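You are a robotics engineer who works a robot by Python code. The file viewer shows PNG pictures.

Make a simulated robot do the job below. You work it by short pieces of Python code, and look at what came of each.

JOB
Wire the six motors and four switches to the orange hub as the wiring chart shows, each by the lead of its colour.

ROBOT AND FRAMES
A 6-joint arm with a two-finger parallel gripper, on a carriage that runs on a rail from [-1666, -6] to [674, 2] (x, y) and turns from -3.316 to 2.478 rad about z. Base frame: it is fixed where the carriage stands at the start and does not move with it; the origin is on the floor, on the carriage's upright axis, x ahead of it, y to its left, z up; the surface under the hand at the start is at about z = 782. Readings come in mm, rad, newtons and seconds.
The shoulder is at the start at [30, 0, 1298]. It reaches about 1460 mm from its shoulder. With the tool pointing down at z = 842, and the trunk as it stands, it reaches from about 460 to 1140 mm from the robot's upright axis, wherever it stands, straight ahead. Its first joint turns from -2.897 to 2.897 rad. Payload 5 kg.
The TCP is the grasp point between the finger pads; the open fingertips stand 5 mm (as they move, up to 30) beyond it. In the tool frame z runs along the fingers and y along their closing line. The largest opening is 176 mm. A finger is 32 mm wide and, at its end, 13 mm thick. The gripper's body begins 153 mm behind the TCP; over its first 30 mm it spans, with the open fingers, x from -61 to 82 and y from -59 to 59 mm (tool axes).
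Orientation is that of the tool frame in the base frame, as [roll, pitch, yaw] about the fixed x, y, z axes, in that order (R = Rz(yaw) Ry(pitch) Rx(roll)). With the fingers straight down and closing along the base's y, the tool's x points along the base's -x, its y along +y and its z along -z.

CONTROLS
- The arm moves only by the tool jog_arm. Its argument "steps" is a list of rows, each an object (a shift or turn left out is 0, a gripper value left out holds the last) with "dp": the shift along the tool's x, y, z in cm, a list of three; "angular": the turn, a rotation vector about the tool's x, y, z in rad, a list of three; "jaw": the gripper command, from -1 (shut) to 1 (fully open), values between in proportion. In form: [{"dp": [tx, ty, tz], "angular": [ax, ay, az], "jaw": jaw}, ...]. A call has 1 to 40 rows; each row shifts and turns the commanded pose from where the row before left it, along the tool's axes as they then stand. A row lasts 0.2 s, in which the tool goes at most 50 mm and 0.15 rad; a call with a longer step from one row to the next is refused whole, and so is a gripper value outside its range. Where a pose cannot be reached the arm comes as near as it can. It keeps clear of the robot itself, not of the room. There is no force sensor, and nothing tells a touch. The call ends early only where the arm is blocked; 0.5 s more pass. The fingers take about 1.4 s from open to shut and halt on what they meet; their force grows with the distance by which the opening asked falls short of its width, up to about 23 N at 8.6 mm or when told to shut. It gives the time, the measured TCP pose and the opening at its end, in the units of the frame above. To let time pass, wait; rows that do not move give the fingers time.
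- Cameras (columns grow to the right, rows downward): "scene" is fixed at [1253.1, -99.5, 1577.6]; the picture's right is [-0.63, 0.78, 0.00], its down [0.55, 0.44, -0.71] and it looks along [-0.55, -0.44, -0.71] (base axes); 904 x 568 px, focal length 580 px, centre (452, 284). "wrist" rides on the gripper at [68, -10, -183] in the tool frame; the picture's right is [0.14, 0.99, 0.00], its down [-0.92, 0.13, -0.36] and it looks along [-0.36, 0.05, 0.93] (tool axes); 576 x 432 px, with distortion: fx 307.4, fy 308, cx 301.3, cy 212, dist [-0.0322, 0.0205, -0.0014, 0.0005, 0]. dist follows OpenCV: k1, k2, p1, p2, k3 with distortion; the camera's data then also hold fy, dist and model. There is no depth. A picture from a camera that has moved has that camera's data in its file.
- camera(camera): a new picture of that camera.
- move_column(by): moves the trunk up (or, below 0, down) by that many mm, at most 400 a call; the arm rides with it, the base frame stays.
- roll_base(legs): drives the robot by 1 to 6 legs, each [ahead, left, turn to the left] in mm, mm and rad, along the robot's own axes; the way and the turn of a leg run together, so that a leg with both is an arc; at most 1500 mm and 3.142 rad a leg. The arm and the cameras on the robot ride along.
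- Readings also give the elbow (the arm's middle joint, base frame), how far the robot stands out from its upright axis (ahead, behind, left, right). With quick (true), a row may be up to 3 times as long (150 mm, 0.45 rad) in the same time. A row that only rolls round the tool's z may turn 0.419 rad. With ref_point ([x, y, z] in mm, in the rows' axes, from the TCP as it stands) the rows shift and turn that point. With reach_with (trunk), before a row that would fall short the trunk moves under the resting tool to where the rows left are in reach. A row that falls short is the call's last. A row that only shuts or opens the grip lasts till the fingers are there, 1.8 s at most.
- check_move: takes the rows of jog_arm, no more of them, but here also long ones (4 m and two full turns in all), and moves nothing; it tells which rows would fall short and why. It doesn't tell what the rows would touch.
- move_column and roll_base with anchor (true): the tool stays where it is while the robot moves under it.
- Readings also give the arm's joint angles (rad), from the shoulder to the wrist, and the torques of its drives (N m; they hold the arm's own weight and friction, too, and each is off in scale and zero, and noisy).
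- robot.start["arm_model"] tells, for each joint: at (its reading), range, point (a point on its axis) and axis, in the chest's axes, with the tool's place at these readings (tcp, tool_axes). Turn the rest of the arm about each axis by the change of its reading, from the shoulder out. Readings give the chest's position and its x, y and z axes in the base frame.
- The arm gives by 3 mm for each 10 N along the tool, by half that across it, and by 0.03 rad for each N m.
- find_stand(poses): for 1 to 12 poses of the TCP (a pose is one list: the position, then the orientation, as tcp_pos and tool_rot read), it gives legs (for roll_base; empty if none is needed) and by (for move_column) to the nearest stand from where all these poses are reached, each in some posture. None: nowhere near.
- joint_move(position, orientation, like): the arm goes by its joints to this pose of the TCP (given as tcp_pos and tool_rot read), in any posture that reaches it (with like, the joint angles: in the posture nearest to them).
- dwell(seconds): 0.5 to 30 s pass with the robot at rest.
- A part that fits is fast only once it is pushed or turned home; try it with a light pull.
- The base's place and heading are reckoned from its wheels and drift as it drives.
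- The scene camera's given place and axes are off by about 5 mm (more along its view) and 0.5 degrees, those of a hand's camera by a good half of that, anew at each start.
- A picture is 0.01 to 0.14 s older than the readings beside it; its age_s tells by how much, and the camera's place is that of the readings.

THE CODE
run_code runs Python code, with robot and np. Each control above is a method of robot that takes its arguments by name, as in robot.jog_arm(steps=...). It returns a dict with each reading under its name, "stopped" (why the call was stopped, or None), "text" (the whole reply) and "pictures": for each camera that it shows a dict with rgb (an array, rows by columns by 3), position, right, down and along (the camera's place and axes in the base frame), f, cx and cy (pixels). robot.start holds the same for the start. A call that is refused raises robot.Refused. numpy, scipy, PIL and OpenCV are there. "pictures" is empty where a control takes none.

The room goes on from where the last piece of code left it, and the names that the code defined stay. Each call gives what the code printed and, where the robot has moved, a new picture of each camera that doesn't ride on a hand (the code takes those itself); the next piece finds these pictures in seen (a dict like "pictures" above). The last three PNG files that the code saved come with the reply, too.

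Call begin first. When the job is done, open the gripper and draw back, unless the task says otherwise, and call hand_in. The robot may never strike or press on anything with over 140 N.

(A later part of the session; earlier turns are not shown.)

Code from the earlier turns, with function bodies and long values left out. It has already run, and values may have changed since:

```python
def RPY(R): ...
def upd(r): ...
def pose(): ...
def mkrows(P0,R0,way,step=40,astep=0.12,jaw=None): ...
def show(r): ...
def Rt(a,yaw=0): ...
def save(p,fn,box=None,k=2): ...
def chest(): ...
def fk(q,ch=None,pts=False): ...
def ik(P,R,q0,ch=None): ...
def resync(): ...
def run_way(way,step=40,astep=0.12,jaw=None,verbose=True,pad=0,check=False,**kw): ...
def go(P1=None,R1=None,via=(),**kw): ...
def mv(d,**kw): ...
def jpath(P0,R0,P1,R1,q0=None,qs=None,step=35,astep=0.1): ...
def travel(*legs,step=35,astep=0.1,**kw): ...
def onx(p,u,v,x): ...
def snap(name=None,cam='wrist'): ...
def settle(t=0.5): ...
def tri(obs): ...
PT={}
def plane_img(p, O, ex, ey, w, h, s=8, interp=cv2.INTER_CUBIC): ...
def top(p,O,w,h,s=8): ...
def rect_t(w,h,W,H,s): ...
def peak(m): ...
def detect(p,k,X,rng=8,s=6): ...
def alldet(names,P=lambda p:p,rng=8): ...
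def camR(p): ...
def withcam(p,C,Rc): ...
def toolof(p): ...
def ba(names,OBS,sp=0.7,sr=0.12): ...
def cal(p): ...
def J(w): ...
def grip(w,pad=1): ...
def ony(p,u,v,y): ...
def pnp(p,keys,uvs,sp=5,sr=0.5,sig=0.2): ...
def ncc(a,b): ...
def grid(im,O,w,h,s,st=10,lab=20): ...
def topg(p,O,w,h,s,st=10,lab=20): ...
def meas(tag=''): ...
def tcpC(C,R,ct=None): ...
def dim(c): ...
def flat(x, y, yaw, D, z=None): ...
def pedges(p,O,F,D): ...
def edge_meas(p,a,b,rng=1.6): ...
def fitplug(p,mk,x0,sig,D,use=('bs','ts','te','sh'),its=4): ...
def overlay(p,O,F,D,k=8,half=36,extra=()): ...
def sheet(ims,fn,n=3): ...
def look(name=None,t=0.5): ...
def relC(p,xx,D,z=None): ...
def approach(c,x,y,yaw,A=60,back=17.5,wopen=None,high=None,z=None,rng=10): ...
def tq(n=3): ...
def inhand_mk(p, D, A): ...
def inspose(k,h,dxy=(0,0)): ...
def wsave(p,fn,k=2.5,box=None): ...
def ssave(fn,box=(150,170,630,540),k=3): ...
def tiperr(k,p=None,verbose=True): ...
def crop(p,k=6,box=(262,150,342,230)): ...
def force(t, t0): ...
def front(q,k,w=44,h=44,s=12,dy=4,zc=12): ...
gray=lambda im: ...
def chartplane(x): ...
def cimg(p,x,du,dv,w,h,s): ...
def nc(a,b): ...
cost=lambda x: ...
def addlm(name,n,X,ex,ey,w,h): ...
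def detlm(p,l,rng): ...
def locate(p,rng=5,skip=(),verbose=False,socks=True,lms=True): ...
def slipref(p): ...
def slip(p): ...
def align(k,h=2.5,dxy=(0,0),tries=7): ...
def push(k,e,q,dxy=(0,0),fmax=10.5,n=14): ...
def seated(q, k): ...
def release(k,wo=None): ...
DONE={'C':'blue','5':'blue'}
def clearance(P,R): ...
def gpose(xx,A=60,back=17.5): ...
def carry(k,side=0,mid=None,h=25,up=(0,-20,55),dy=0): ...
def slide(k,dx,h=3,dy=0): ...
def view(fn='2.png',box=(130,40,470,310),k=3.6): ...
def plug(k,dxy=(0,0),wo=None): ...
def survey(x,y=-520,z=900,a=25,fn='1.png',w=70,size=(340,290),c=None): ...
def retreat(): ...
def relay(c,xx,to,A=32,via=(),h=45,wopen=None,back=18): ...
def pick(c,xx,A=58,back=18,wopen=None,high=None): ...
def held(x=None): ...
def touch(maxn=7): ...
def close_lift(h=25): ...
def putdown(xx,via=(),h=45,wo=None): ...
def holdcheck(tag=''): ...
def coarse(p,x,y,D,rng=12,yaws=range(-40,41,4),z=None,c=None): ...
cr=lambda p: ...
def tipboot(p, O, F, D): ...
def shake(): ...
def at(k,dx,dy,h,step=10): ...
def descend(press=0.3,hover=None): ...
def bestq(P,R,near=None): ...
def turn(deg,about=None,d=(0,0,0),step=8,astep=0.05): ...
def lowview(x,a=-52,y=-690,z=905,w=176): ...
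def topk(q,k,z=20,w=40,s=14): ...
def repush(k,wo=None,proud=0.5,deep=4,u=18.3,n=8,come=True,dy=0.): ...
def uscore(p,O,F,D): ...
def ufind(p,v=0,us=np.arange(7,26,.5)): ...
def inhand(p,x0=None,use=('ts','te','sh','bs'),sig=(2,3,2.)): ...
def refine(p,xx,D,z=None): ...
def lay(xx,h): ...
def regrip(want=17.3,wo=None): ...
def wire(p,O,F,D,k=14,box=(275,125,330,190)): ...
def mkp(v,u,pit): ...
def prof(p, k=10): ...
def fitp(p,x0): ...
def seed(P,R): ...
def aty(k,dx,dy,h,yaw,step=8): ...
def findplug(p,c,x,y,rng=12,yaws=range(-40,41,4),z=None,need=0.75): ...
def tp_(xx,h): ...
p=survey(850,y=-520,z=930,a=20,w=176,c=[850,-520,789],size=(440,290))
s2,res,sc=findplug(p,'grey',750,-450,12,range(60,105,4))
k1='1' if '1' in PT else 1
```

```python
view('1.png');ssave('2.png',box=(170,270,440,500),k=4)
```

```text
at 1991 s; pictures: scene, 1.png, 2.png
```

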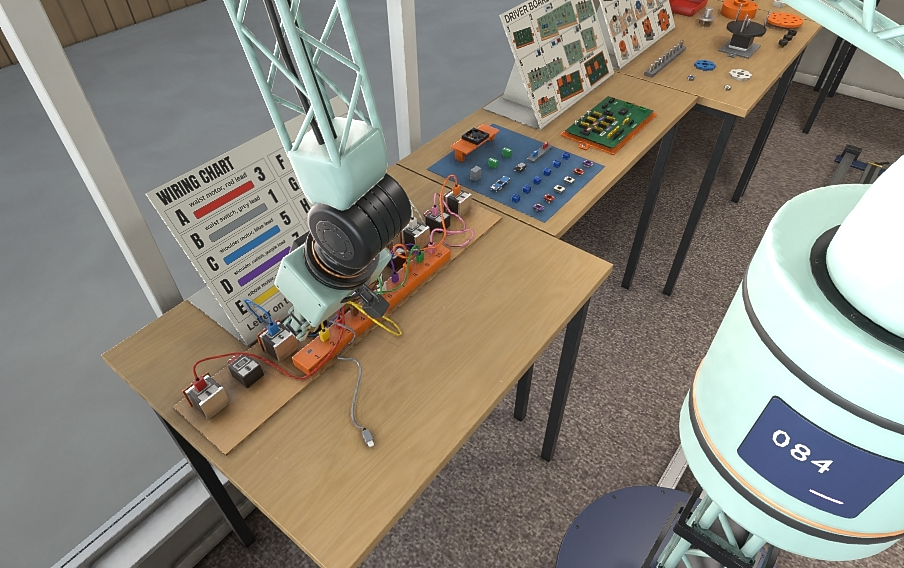

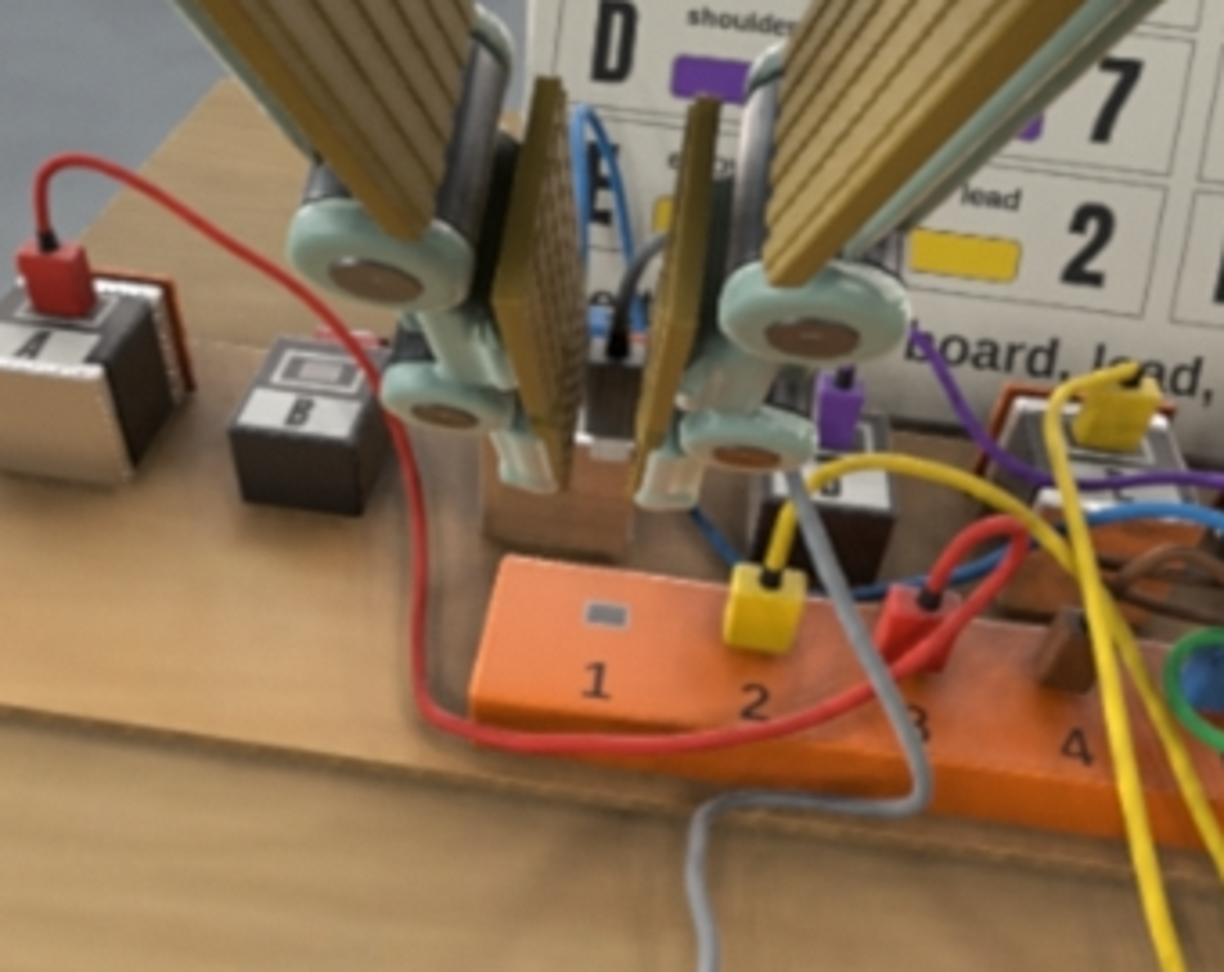

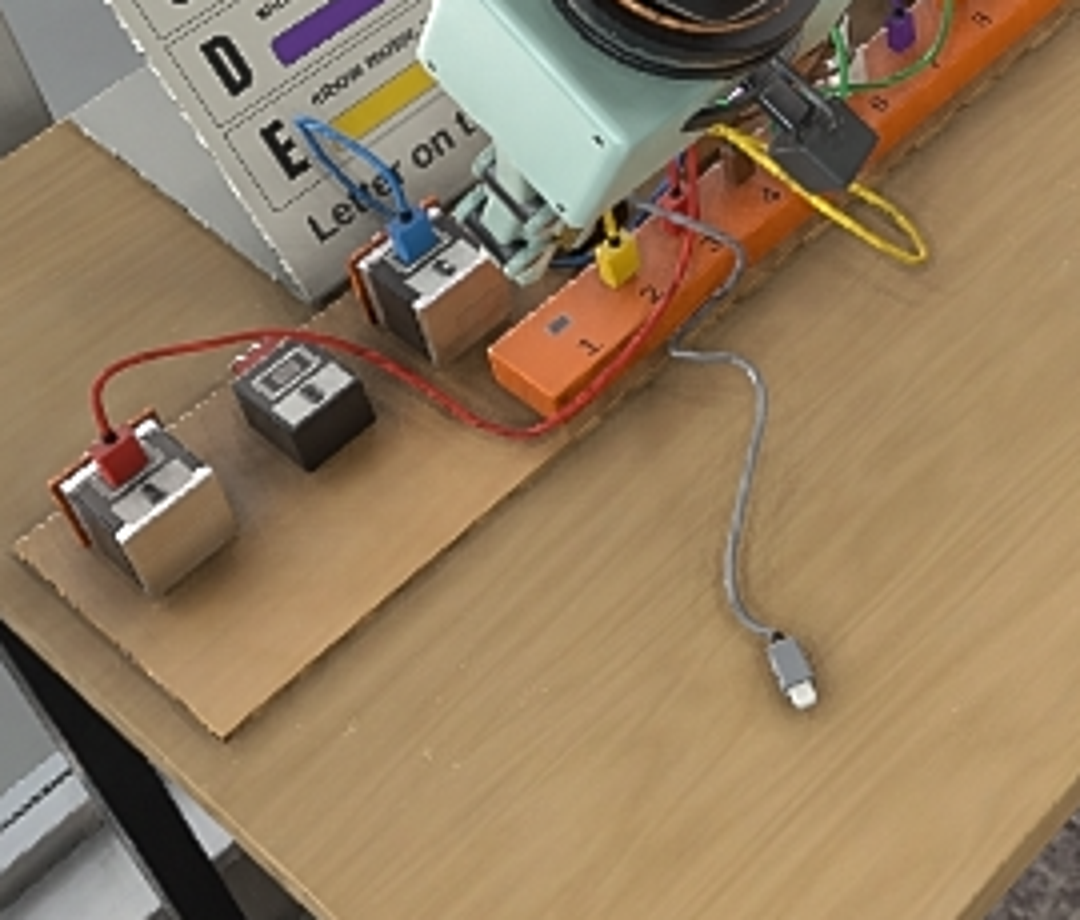

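```python
at(k1,0,-8,28);at(k1,-2,-6,14)
e,re,q=tiperr(k1);view('1.png');holdcheck()
```

```text
tip-socket [ 2.02 -1.19 12.78] rot [ 0.82 -0.21 -0.1 ] n 9 rms 0.04 tq [-7.44, -43.28, 1.62, 4.61, 0.37, -0.92, 0.27]
  hold  w 12.1 u 18.04
at 1994 s; pictures: scene, 1.png
```

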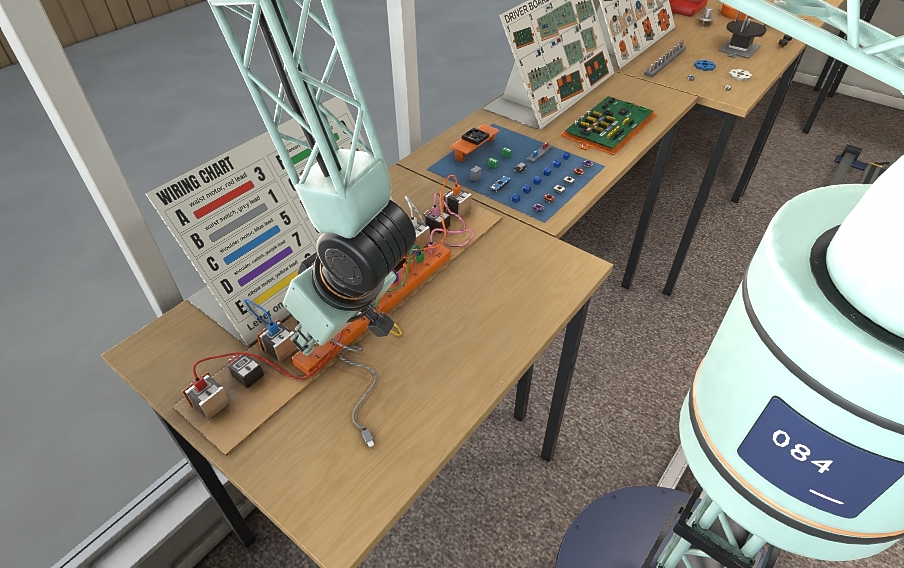

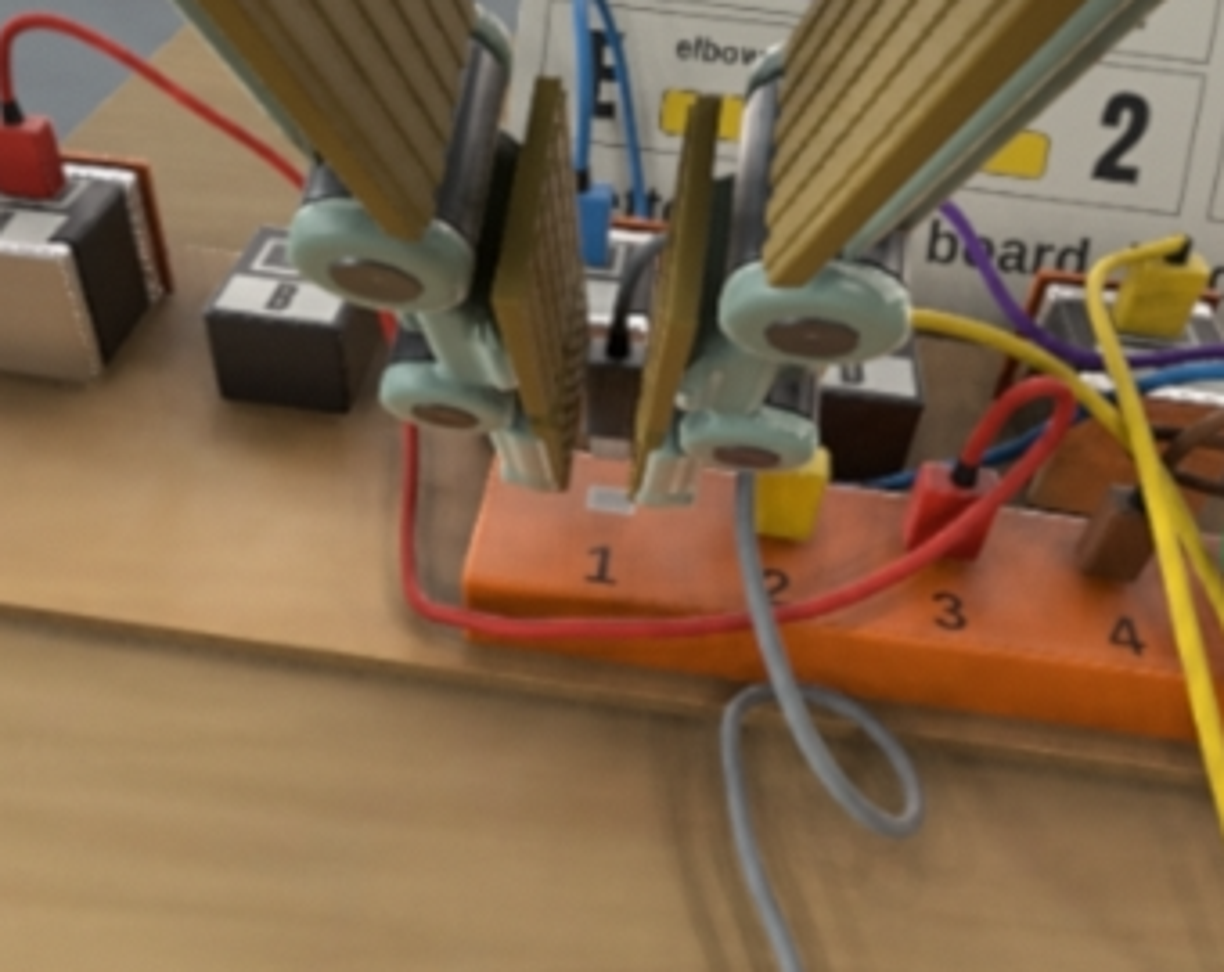

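```python
print(plug(k1,wo=18.5))
```

```text
aligned after 3 [0.4  0.33 2.27] rot [-0.03 -0.02  0.2 ] n 6 rms 0.05
  cmd 0.8 tip [-0.11 -0.33  1.15] slip 0.0 (1.00) depth 1.2 F [-0.3  2.   0.9] n 6
  cmd -0.7 tip [-0.13 -0.23  0.27] slip -0.0 (1.00) depth 0.3 F [ 0.5 -0.7  0.5] n 6
  cmd -2.2 tip [-0.18 -0.18 -0.62] slip -0.0 (1.00) depth -0.6 F [0.1 0.5 4.4] n 8
  cmd -3.7 tip [-0.33 -0.22 -1.12] slip 0.0 (0.99) depth -1.1 F [0.4 0.  6.2] n 7
  cmd -5.2 tip [ 0.19  0.04 -2.53] slip 0.0 (0.99) depth -2.5 F [ 0.6 -1.7  4.3] n 7
  cmd -6.7 tip [ 0.49 -0.2  -3.2 ] slip 0.0 (0.99) depth -3.2 F [ 0.3 -2.2  5.4] n 7
  cmd -8.2 tip [ 0.16  0.14 -5.28] slip 0.0 (0.98) depth -5.3 F [ 1.  -1.9  3.7] n 6
  cmd -9.7 tip [ 0.08  0.13 -6.94] slip 0.0 (0.98) depth -6.9 F [2.  0.3 6.3] n 6
  cmd -11.2 tip [ 0.1   0.09 -7.18] slip 0.1 (0.98) depth -7.1 F [-0.1 -2.6  5. ] n 6
  cmd -12.7 tip [-0.08  0.07 -7.38] slip 0.1 (0.98) depth -7.2 F [-0.3 -1.6  9.1] n 6
  cmd -14.2 tip [-0.18  0.28 -7.55] slip 0.2 (0.98) depth -7.3 F [-1.2 -0.7 12. ] n 6
  -> home
  released; seat [-0.04, 4, 0.26, 15]
  seat [-0.24, 12, 0.11, 14]
home
at 2020 s; pictures: scene, 1.png
```

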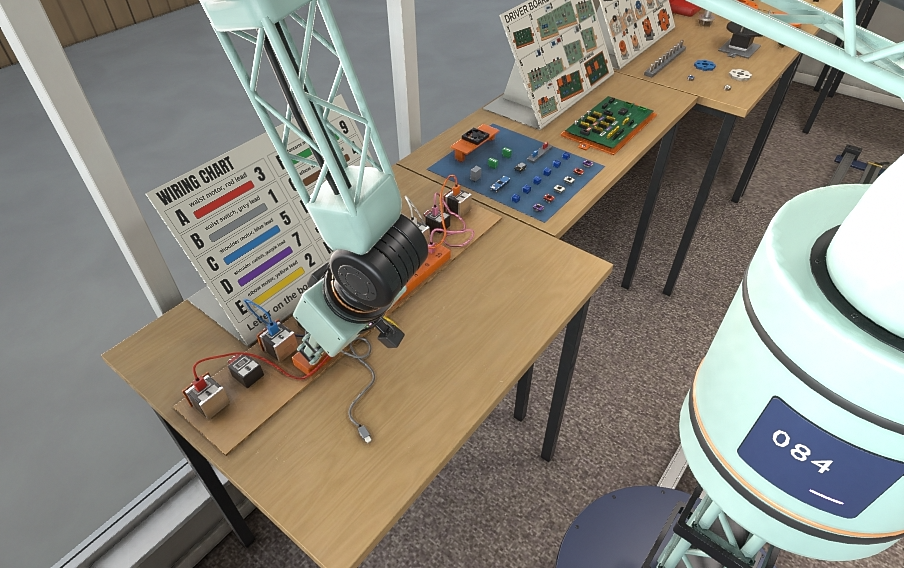

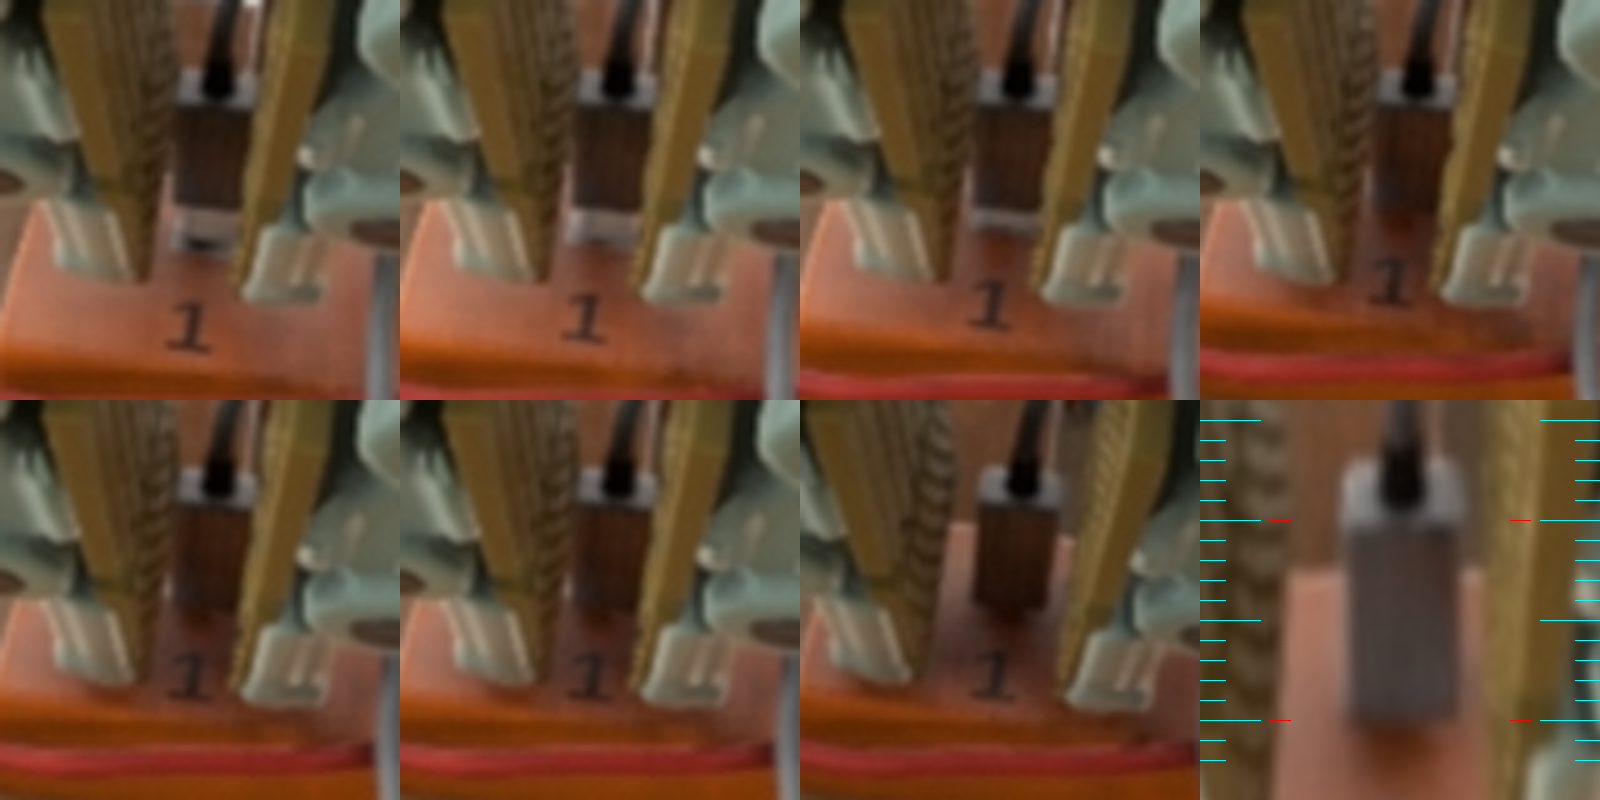

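```python
mv([0,10,15],step=8,verbose=False);view('1.png')
mv([4,15,30],step=10,verbose=False);view('2.png')
```

```text
at 2023 s; pictures: scene, 1.png, 2.png
```

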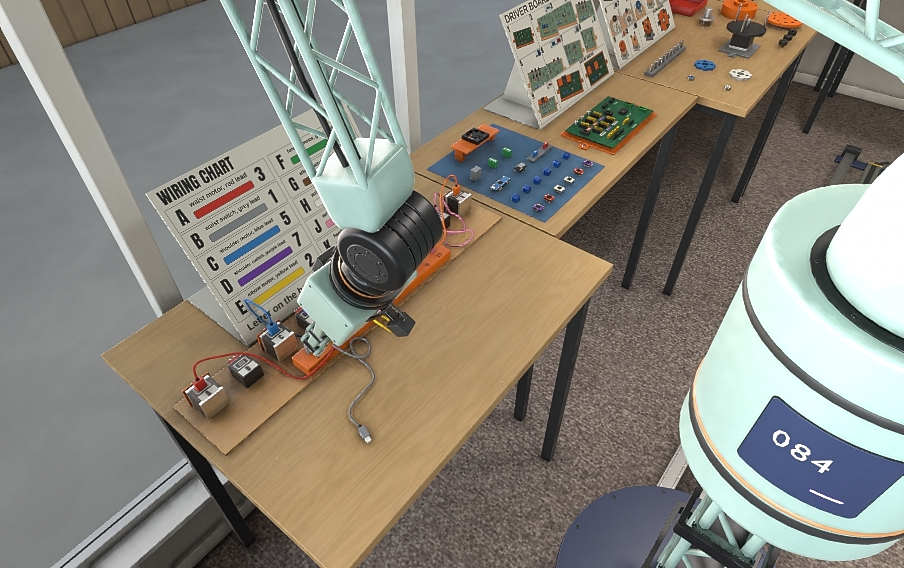

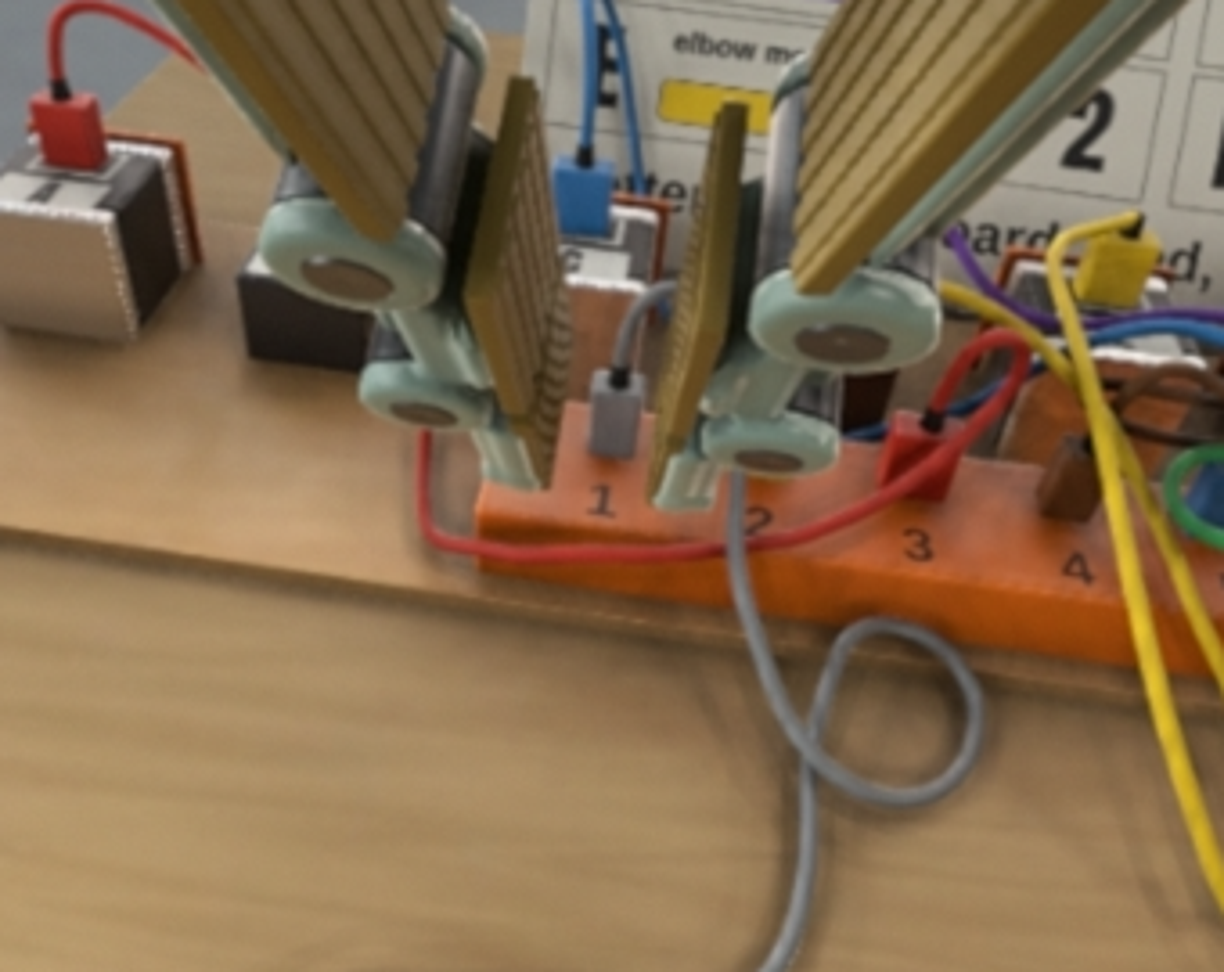

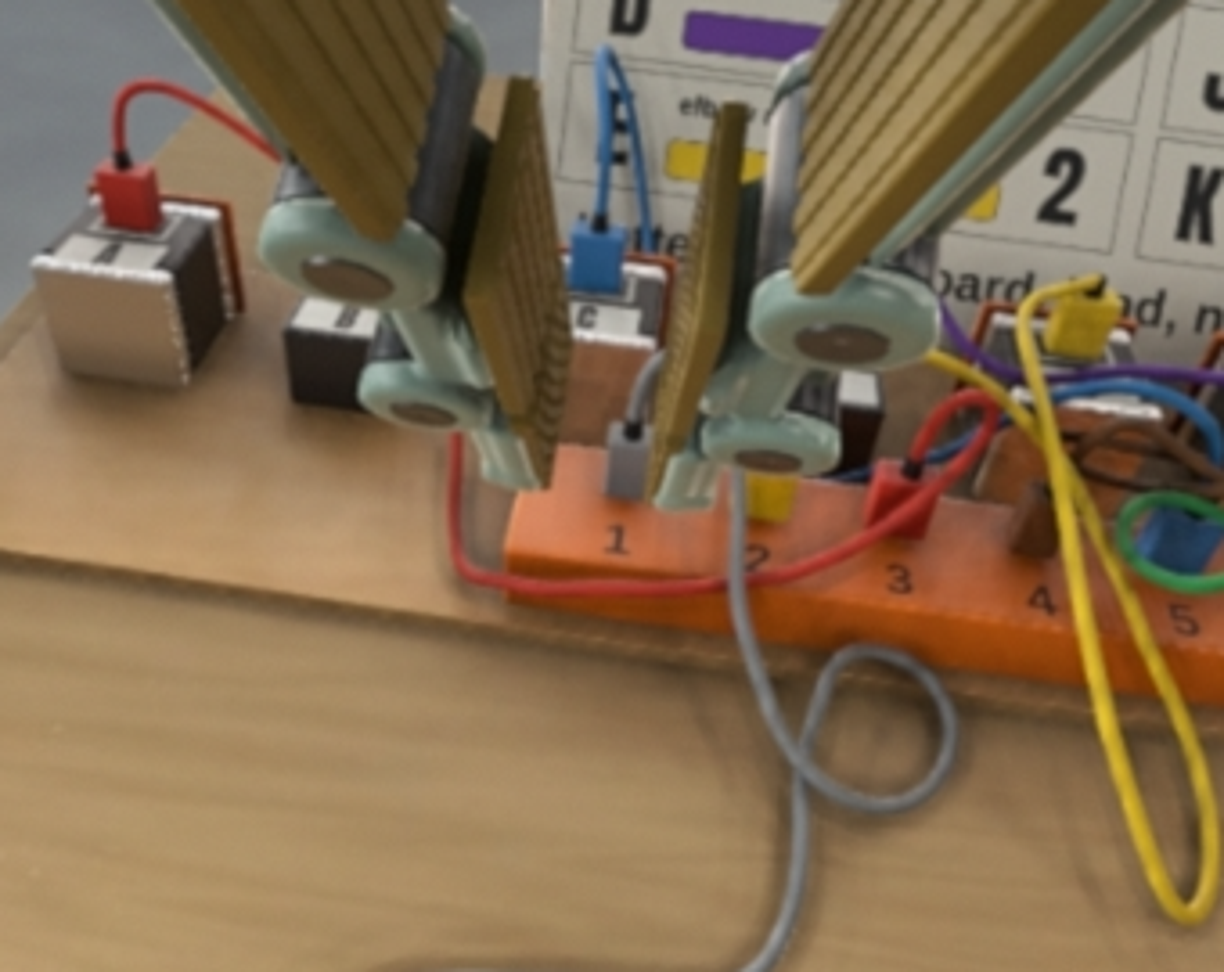

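```python
mv([0,15,45],step=15,verbose=False)
travel(([1005,-660,940],Rt(-25)),jaw=J(176),verbose=False);q=locate((settle(),snap())[1]);wsave(q,'2.png')
p=survey(970,y=-540,z=920,a=20,w=176,c=[970,-560,789],size=(340,290))
```

```text
at 2030 s; pictures: scene, 2.png, 1.png
```

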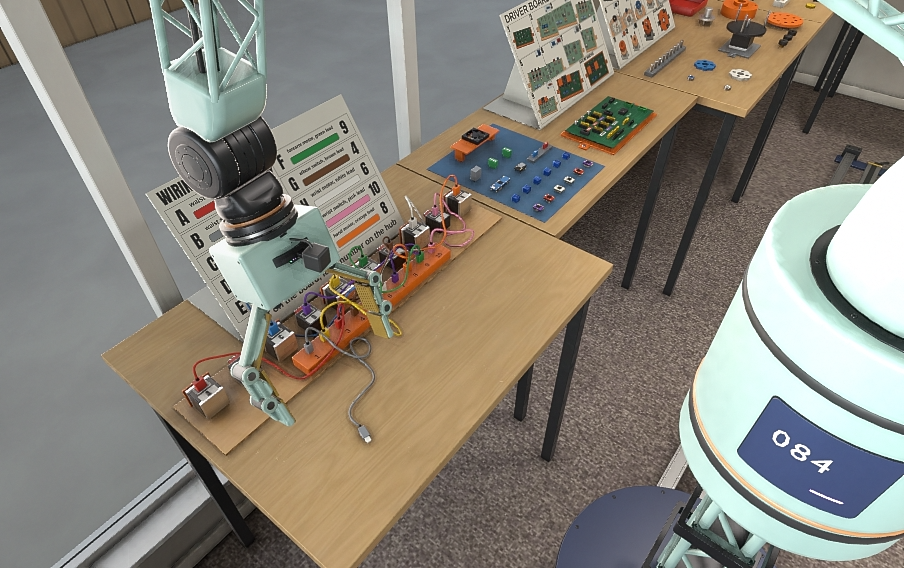

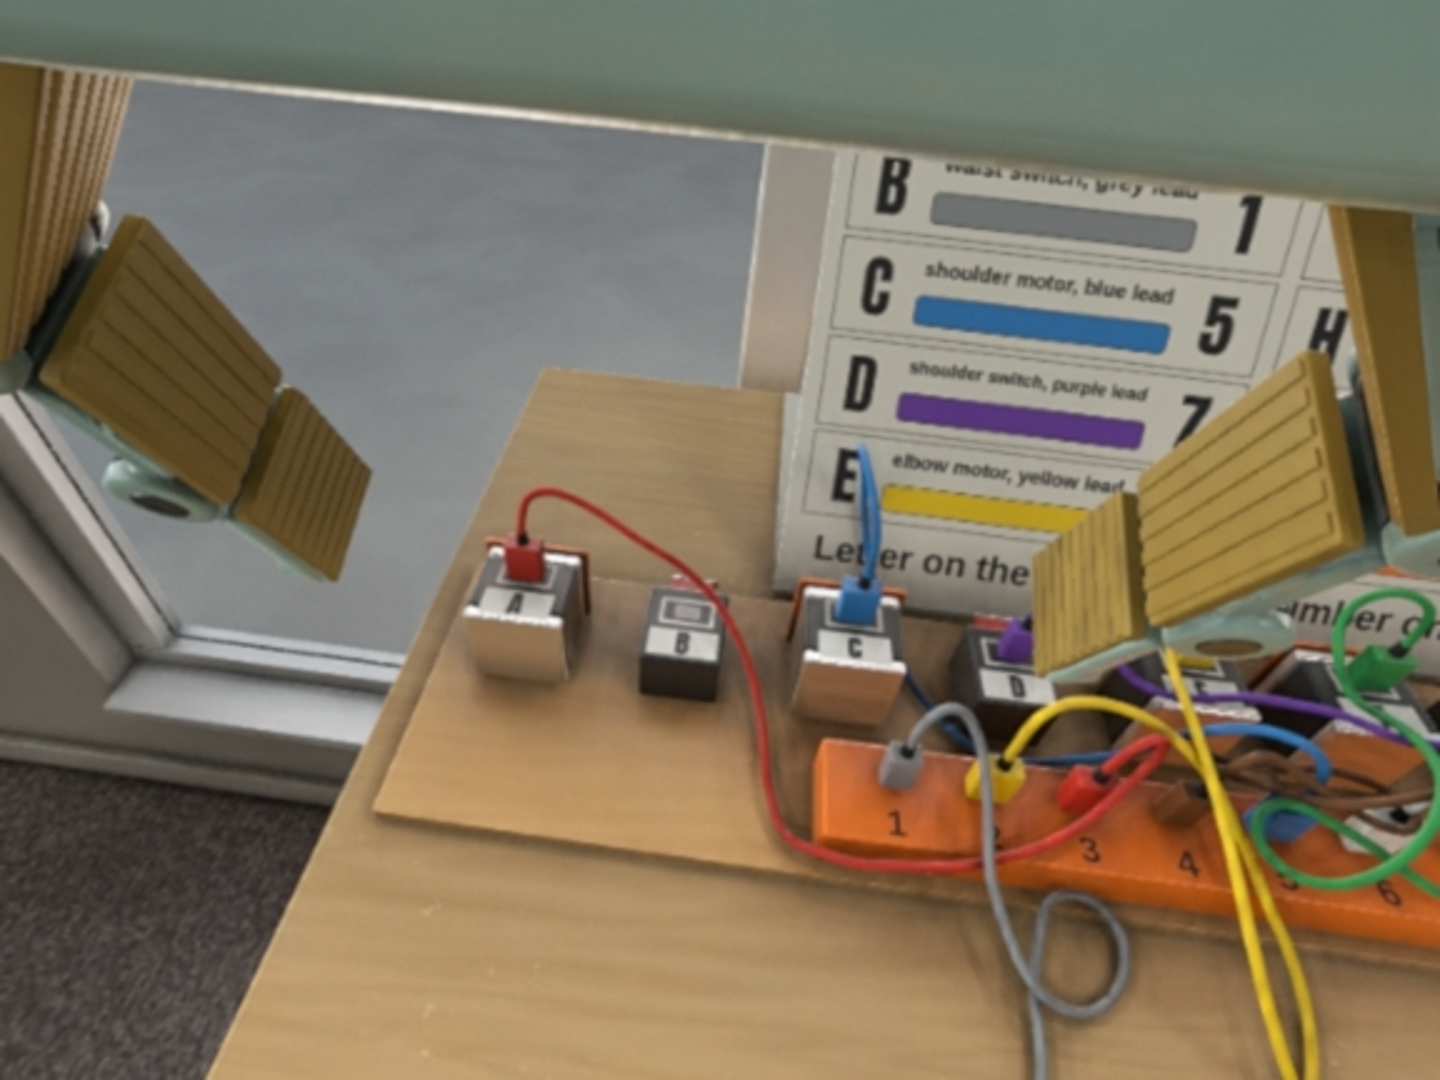

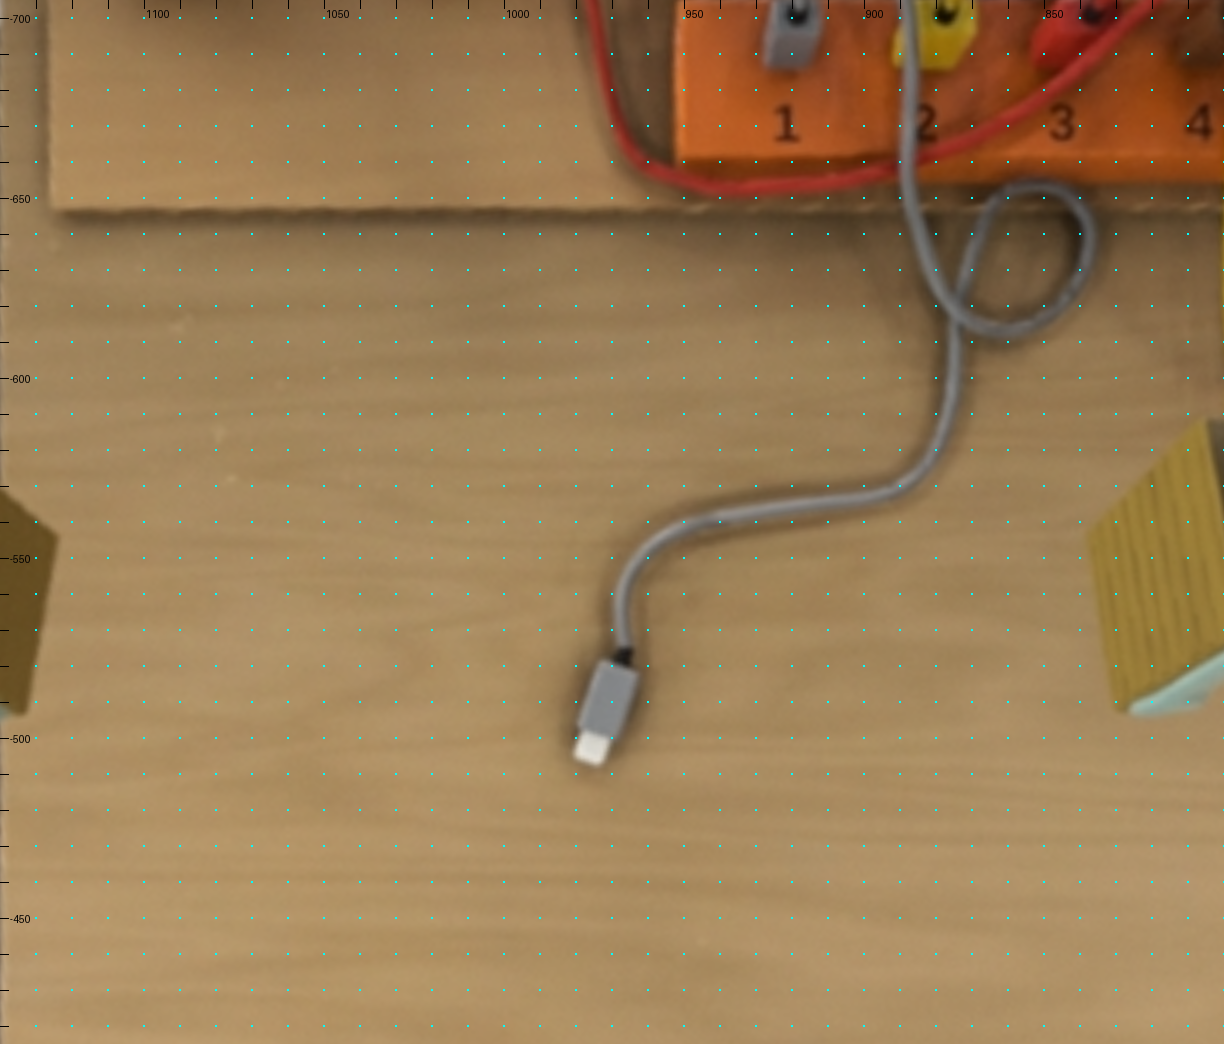

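```python
s1,res,sc=findplug(p,'grey',975,-500,12,range(-40,5,4));print(s1,sc)
for xx in (s1,[1030,-470,-20],[1040,-470,0],[1050,-480,-15],[1020,-450,-15],[1060,-490,-20]):
    print(xx,[ (A,clearance(*gpose(np.array(xx,float),A,17))) for A in (56,59)])
# red lead near B by triangulation from two views
print(DONE)
```

```text
[ 974.32 -500.94  -18.53] 1.760817
[ 974.32 -500.94  -18.53] [(56, {'hub': 36, 'dev': 24, 'plug': 11, 'chart': 28}), (59, {'hub': 27, 'dev': 14, 'plug': 2, 'chart': 11})]
[1030, -470, -20] [(56, {'hub': 37, 'dev': 50, 'plug': 31, 'chart': 57}), (59, {'hub': 27, 'dev': 38, 'plug': 20, 'chart': 41})]
[1040, -470, 0] [(56, {'hub': 52, 'dev': 45, 'plug': 38, 'chart': 41}), (59, {'hub': 46, 'dev': 34, 'plug': 24, 'chart': 24})]
[1050, -480, -15] [(56, {'hub': 36, 'dev': 36, 'plug': 27, 'chart': 42}), (59, {'hub': 27, 'dev': 27, 'plug': 17, 'chart': 25})]
[1020, -450, -15] [(56, {'hub': 43, 'dev': 60, 'plug': 38, 'chart': 68}), (59, {'hub': 34, 'dev': 47, 'plug': 27, 'chart': 51})]
[1060, -490, -20] [(56, {'hub': 36, 'dev': 33, 'plug': 26, 'chart': 40}), (59, {'hub': 27, 'dev': 26, 'plug': 15, 'chart': 23})]
{'C': 'blue', '5': 'blue', 'H': 'white', '6': 'white', 'J': 'pink', '10': 'pink', '7': 'purple', 'D': 'purple', '4': 'brown', 'G': 'brown', '3': 'red', 'A': 'red', '8': 'orange', 'K': 'orange', '9': 'green', 'F': 'green', '2': 'yellow', 'E': 'yellow', '1': 'grey'}
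at 2030 s; pictures: none, as the robot has not moved
```

```python
print(clearance(*gpose(s1,32,17)))
s1=relay('grey',s1,[1035,-455,-10],A=32,h=15,wopen=20,back=17)
print(clearance(*gpose(s1,59,17)));view('2.png')
```

```text
{'hub': 96, 'dev': 100, 'plug': 82, 'chart': 170}
plug [ 973.36 -502.1   -18.71] score 1.70 res [0.12, 0.15, -0.05, -0.07, 0.18, -0.08, -0.1, 0.03, 0.13, -0.14] relC (array([ 1.91, -8.86, 32.23]), np.float64(0.48885306951006446))
  plug [ 973.84 -502.86  -19.09] C rel [  0.88 -15.49  13.22] yaw err 0.4
  plug [ 973.23 -502.52  -19.59] C rel [  0.59 -16.48   4.15] yaw err 0.9
  touch after 1 F [-0.1 -0.   3.2]
  down: plug [ 973.03 -502.29  -19.99] C rel [  0.05 -15.93  -0.04] 0.4625284803839207 in hand [ 0.08 15.95 -0.4 ]
  shut w 11.8 [-0.01 16.33  0.16]
  lifted w 11.8 [ 0.02 16.29  0.25] [-0.34, -0.49, 0.54, -0.11, 0.01, 0.61, 0.39, 0.29, 0.04, -0.14]
Traceback (most recent call last):
  File "code46", line 18, in relay
    return putdown(to,via,h)
  File "code62", line 12, in putdown
    p=look();x2,res,s_=findplug(p,H['c'],xx[0],xx[1],42,range(int(xx[2])-80,int(xx[2])+81,5));print('  laid',x2,'score %.2f'%s_)
                       ~~~~~~~~^^^^^^^^^^^^^^^^^^^^^^^^^^^^^^^^^^^^^^^^^^^^^^^^^^^^^^^^^^^^^^
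  File "code133", line 4, in findplug
    def findplug(p,c,x,y,rng=12,yaws=range(-40,41,4),z=None,need=0.75): return _findplug(p,c,x,y,rng,yaws,z,min(need,.6) if c=='grey' else need)
                                                                               ~~~~~~~~~^^^^^^^^^^^^^^^^^^^^^^^^^^^^^^^^^^^^^^^^^^^^^^^^^^^^^^^^
  File "code66", line 22, in findplug
    wsave(p,'2.png');raise RuntimeError('plug not found %s'%(b,))
                     ^^^^^^^^^^^^^^^^^^^^^^^^^^^^^^^^^^^^^^^^^^^^
RuntimeError: plug not found (np.float32(1.1580205e-05), np.float64(993.3333333333334), np.float64(-452.6666666666667), -90)
at 2052 s; pictures: scene, 1.png, 2.png
```

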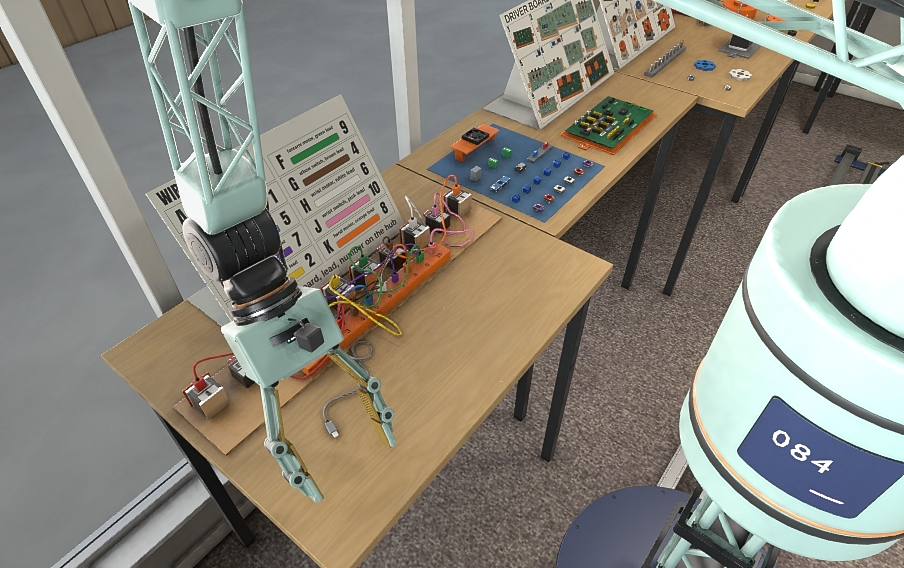

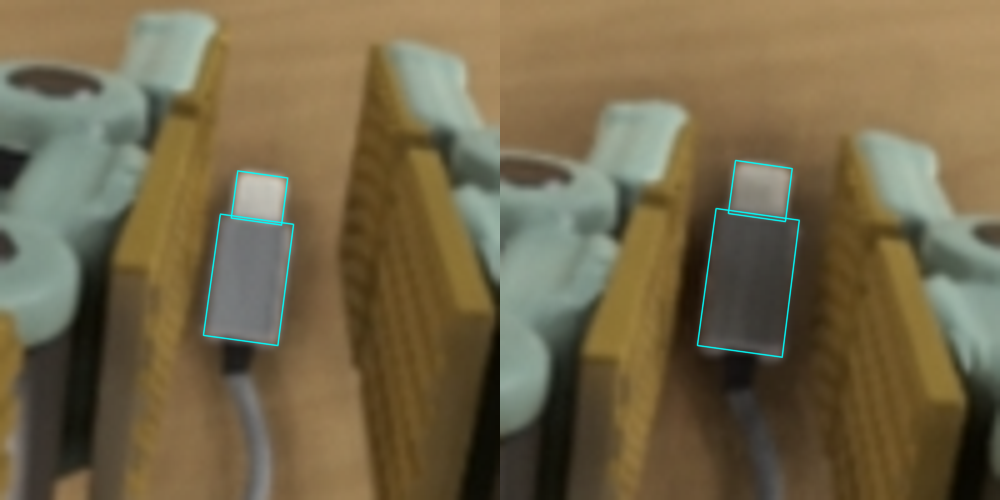

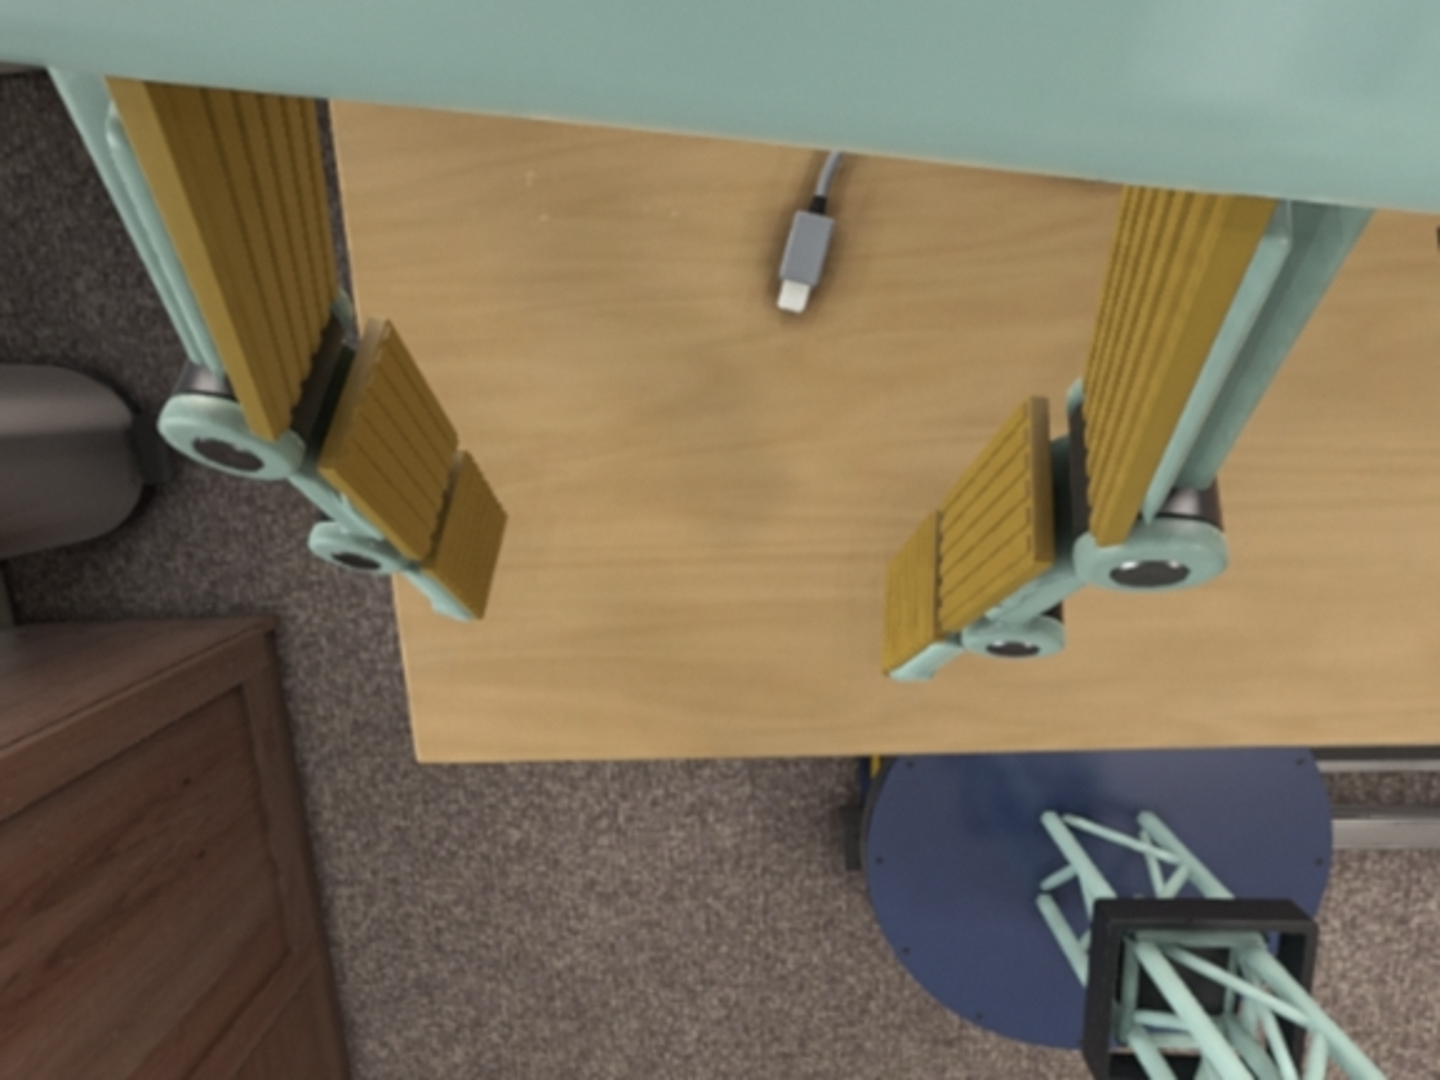

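```python
mv([0,0,40],verbose=False)
p=survey(970,y=-540,z=920,a=20,w=176,c=[970,-560,789],size=(340,290))
s1,res,sc=findplug(p,'grey',1000,-545,40,range(-50,15,4));print(s1,sc)
for xy in [(900,-450),(920,-465),(950,-470),(975,-490),(1000,-510),(1020,-530),(1035,-560)]:
    print(xy,[(yw,min(clearance(*gpose(np.array([*xy,yw],float),58,17.5)).values())) for yw in (-80,-60,-45,-30,-15,0,15,30,45)])
```

```text
[ 999.21 -547.52  -16.62] 1.7382507
(900, -450) [(-80, 114), (-60, 61), (-45, 37), (-30, 22), (-15, 19), (0, 22), (15, 18), (30, 30), (45, 64)]
(920, -465) [(-80, 99), (-60, 49), (-45, 26), (-30, 16), (-15, 10), (0, 15), (15, 10), (30, 37), (45, 53)]
(950, -470) [(-80, 95), (-60, 45), (-45, 23), (-30, 12), (-15, 11), (0, 12), (15, 14), (30, 43), (45, 51)]
(975, -490) [(-80, 76), (-60, 33), (-45, 10), (-30, 5), (-15, 5), (0, 5), (15, 21), (30, 27), (45, 40)]
(1000, -510) [(-80, 58), (-60, 19), (-45, 5), (-30, 5), (-15, 4), (0, -4), (15, 14), (30, 12), (45, 27)]
(1020, -530) [(-80, 42), (-60, 5), (-45, 5), (-30, 3), (-15, -12), (0, -22), (15, 1), (30, 0), (45, 15)]
(1035, -560) [(-80, 27), (-60, 5), (-45, 0), (-30, -11), (-15, -38), (0, -47), (15, 0), (30, 2), (45, 23)]
at 2055 s; pictures: scene, 1.png
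```

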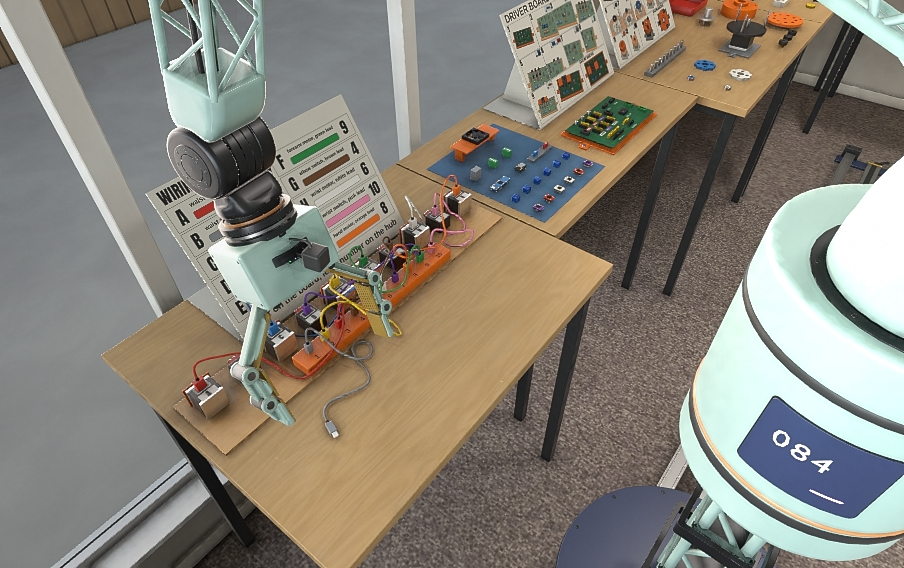

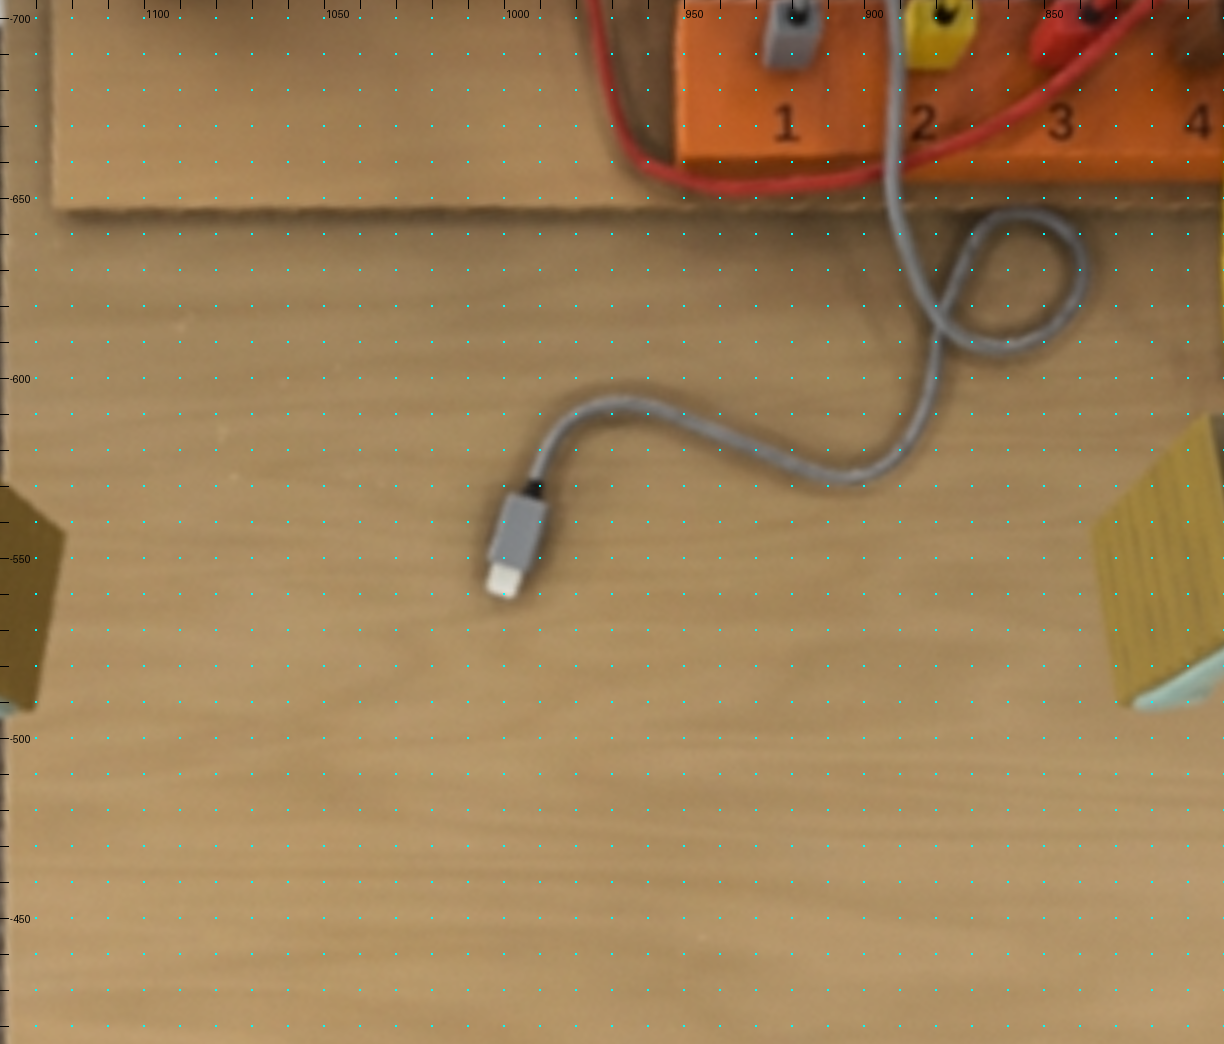

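```python
print(clearance(*gpose(s1,32,17)))
s1=relay('grey',s1,[880,-472,42],A=32,h=8,via=[[950,-495,10]],wopen=20,back=17)
print(clearance(*gpose(s1,59,17)));view('2.png')
```

```text
{'hub': 64, 'dev': 85, 'plug': 75, 'chart': 128}
plug [ 998.67 -548.45  -17.21] score 1.66 res [-0.12, -0.03, 0.06, -0.09, -0.0, 0.06, -0.02, -0.04, -0.05, -0.05] relC (array([  3.47, -11.68,  32.73]), np.float64(0.7616222160120137))
  plug [ 998.53 -547.81  -17.57] C rel [  0.21 -13.91  10.73] yaw err 0.6
  plug [ 997.74 -548.35  -18.09] C rel [ -0.59 -16.54   3.66] yaw err 0.7
  touch after 2 F [-0.3  0.7  2.3]
  down: plug [ 998.49 -548.08  -18.53] C rel [  0.51 -16.66  -0.4 ] 0.6643171890617272 in hand [-0.32 16.8  -0.58]
  shut w 12.3 [ 0.06 17.18  0.15]
  lifted w 12.3 [ 0.07 17.16  0.13] [-0.42, -0.59, -0.46, -0.05, -0.04, 0.65, 0.46, 0.08, -0.01, -0.08]
  laid [ 882.24 -470.2    41.47] score 1.70
{'hub': 35, 'dev': 53, 'plug': 42, 'chart': 99}
at 2080 s; pictures: scene, 1.png, 2.png
```

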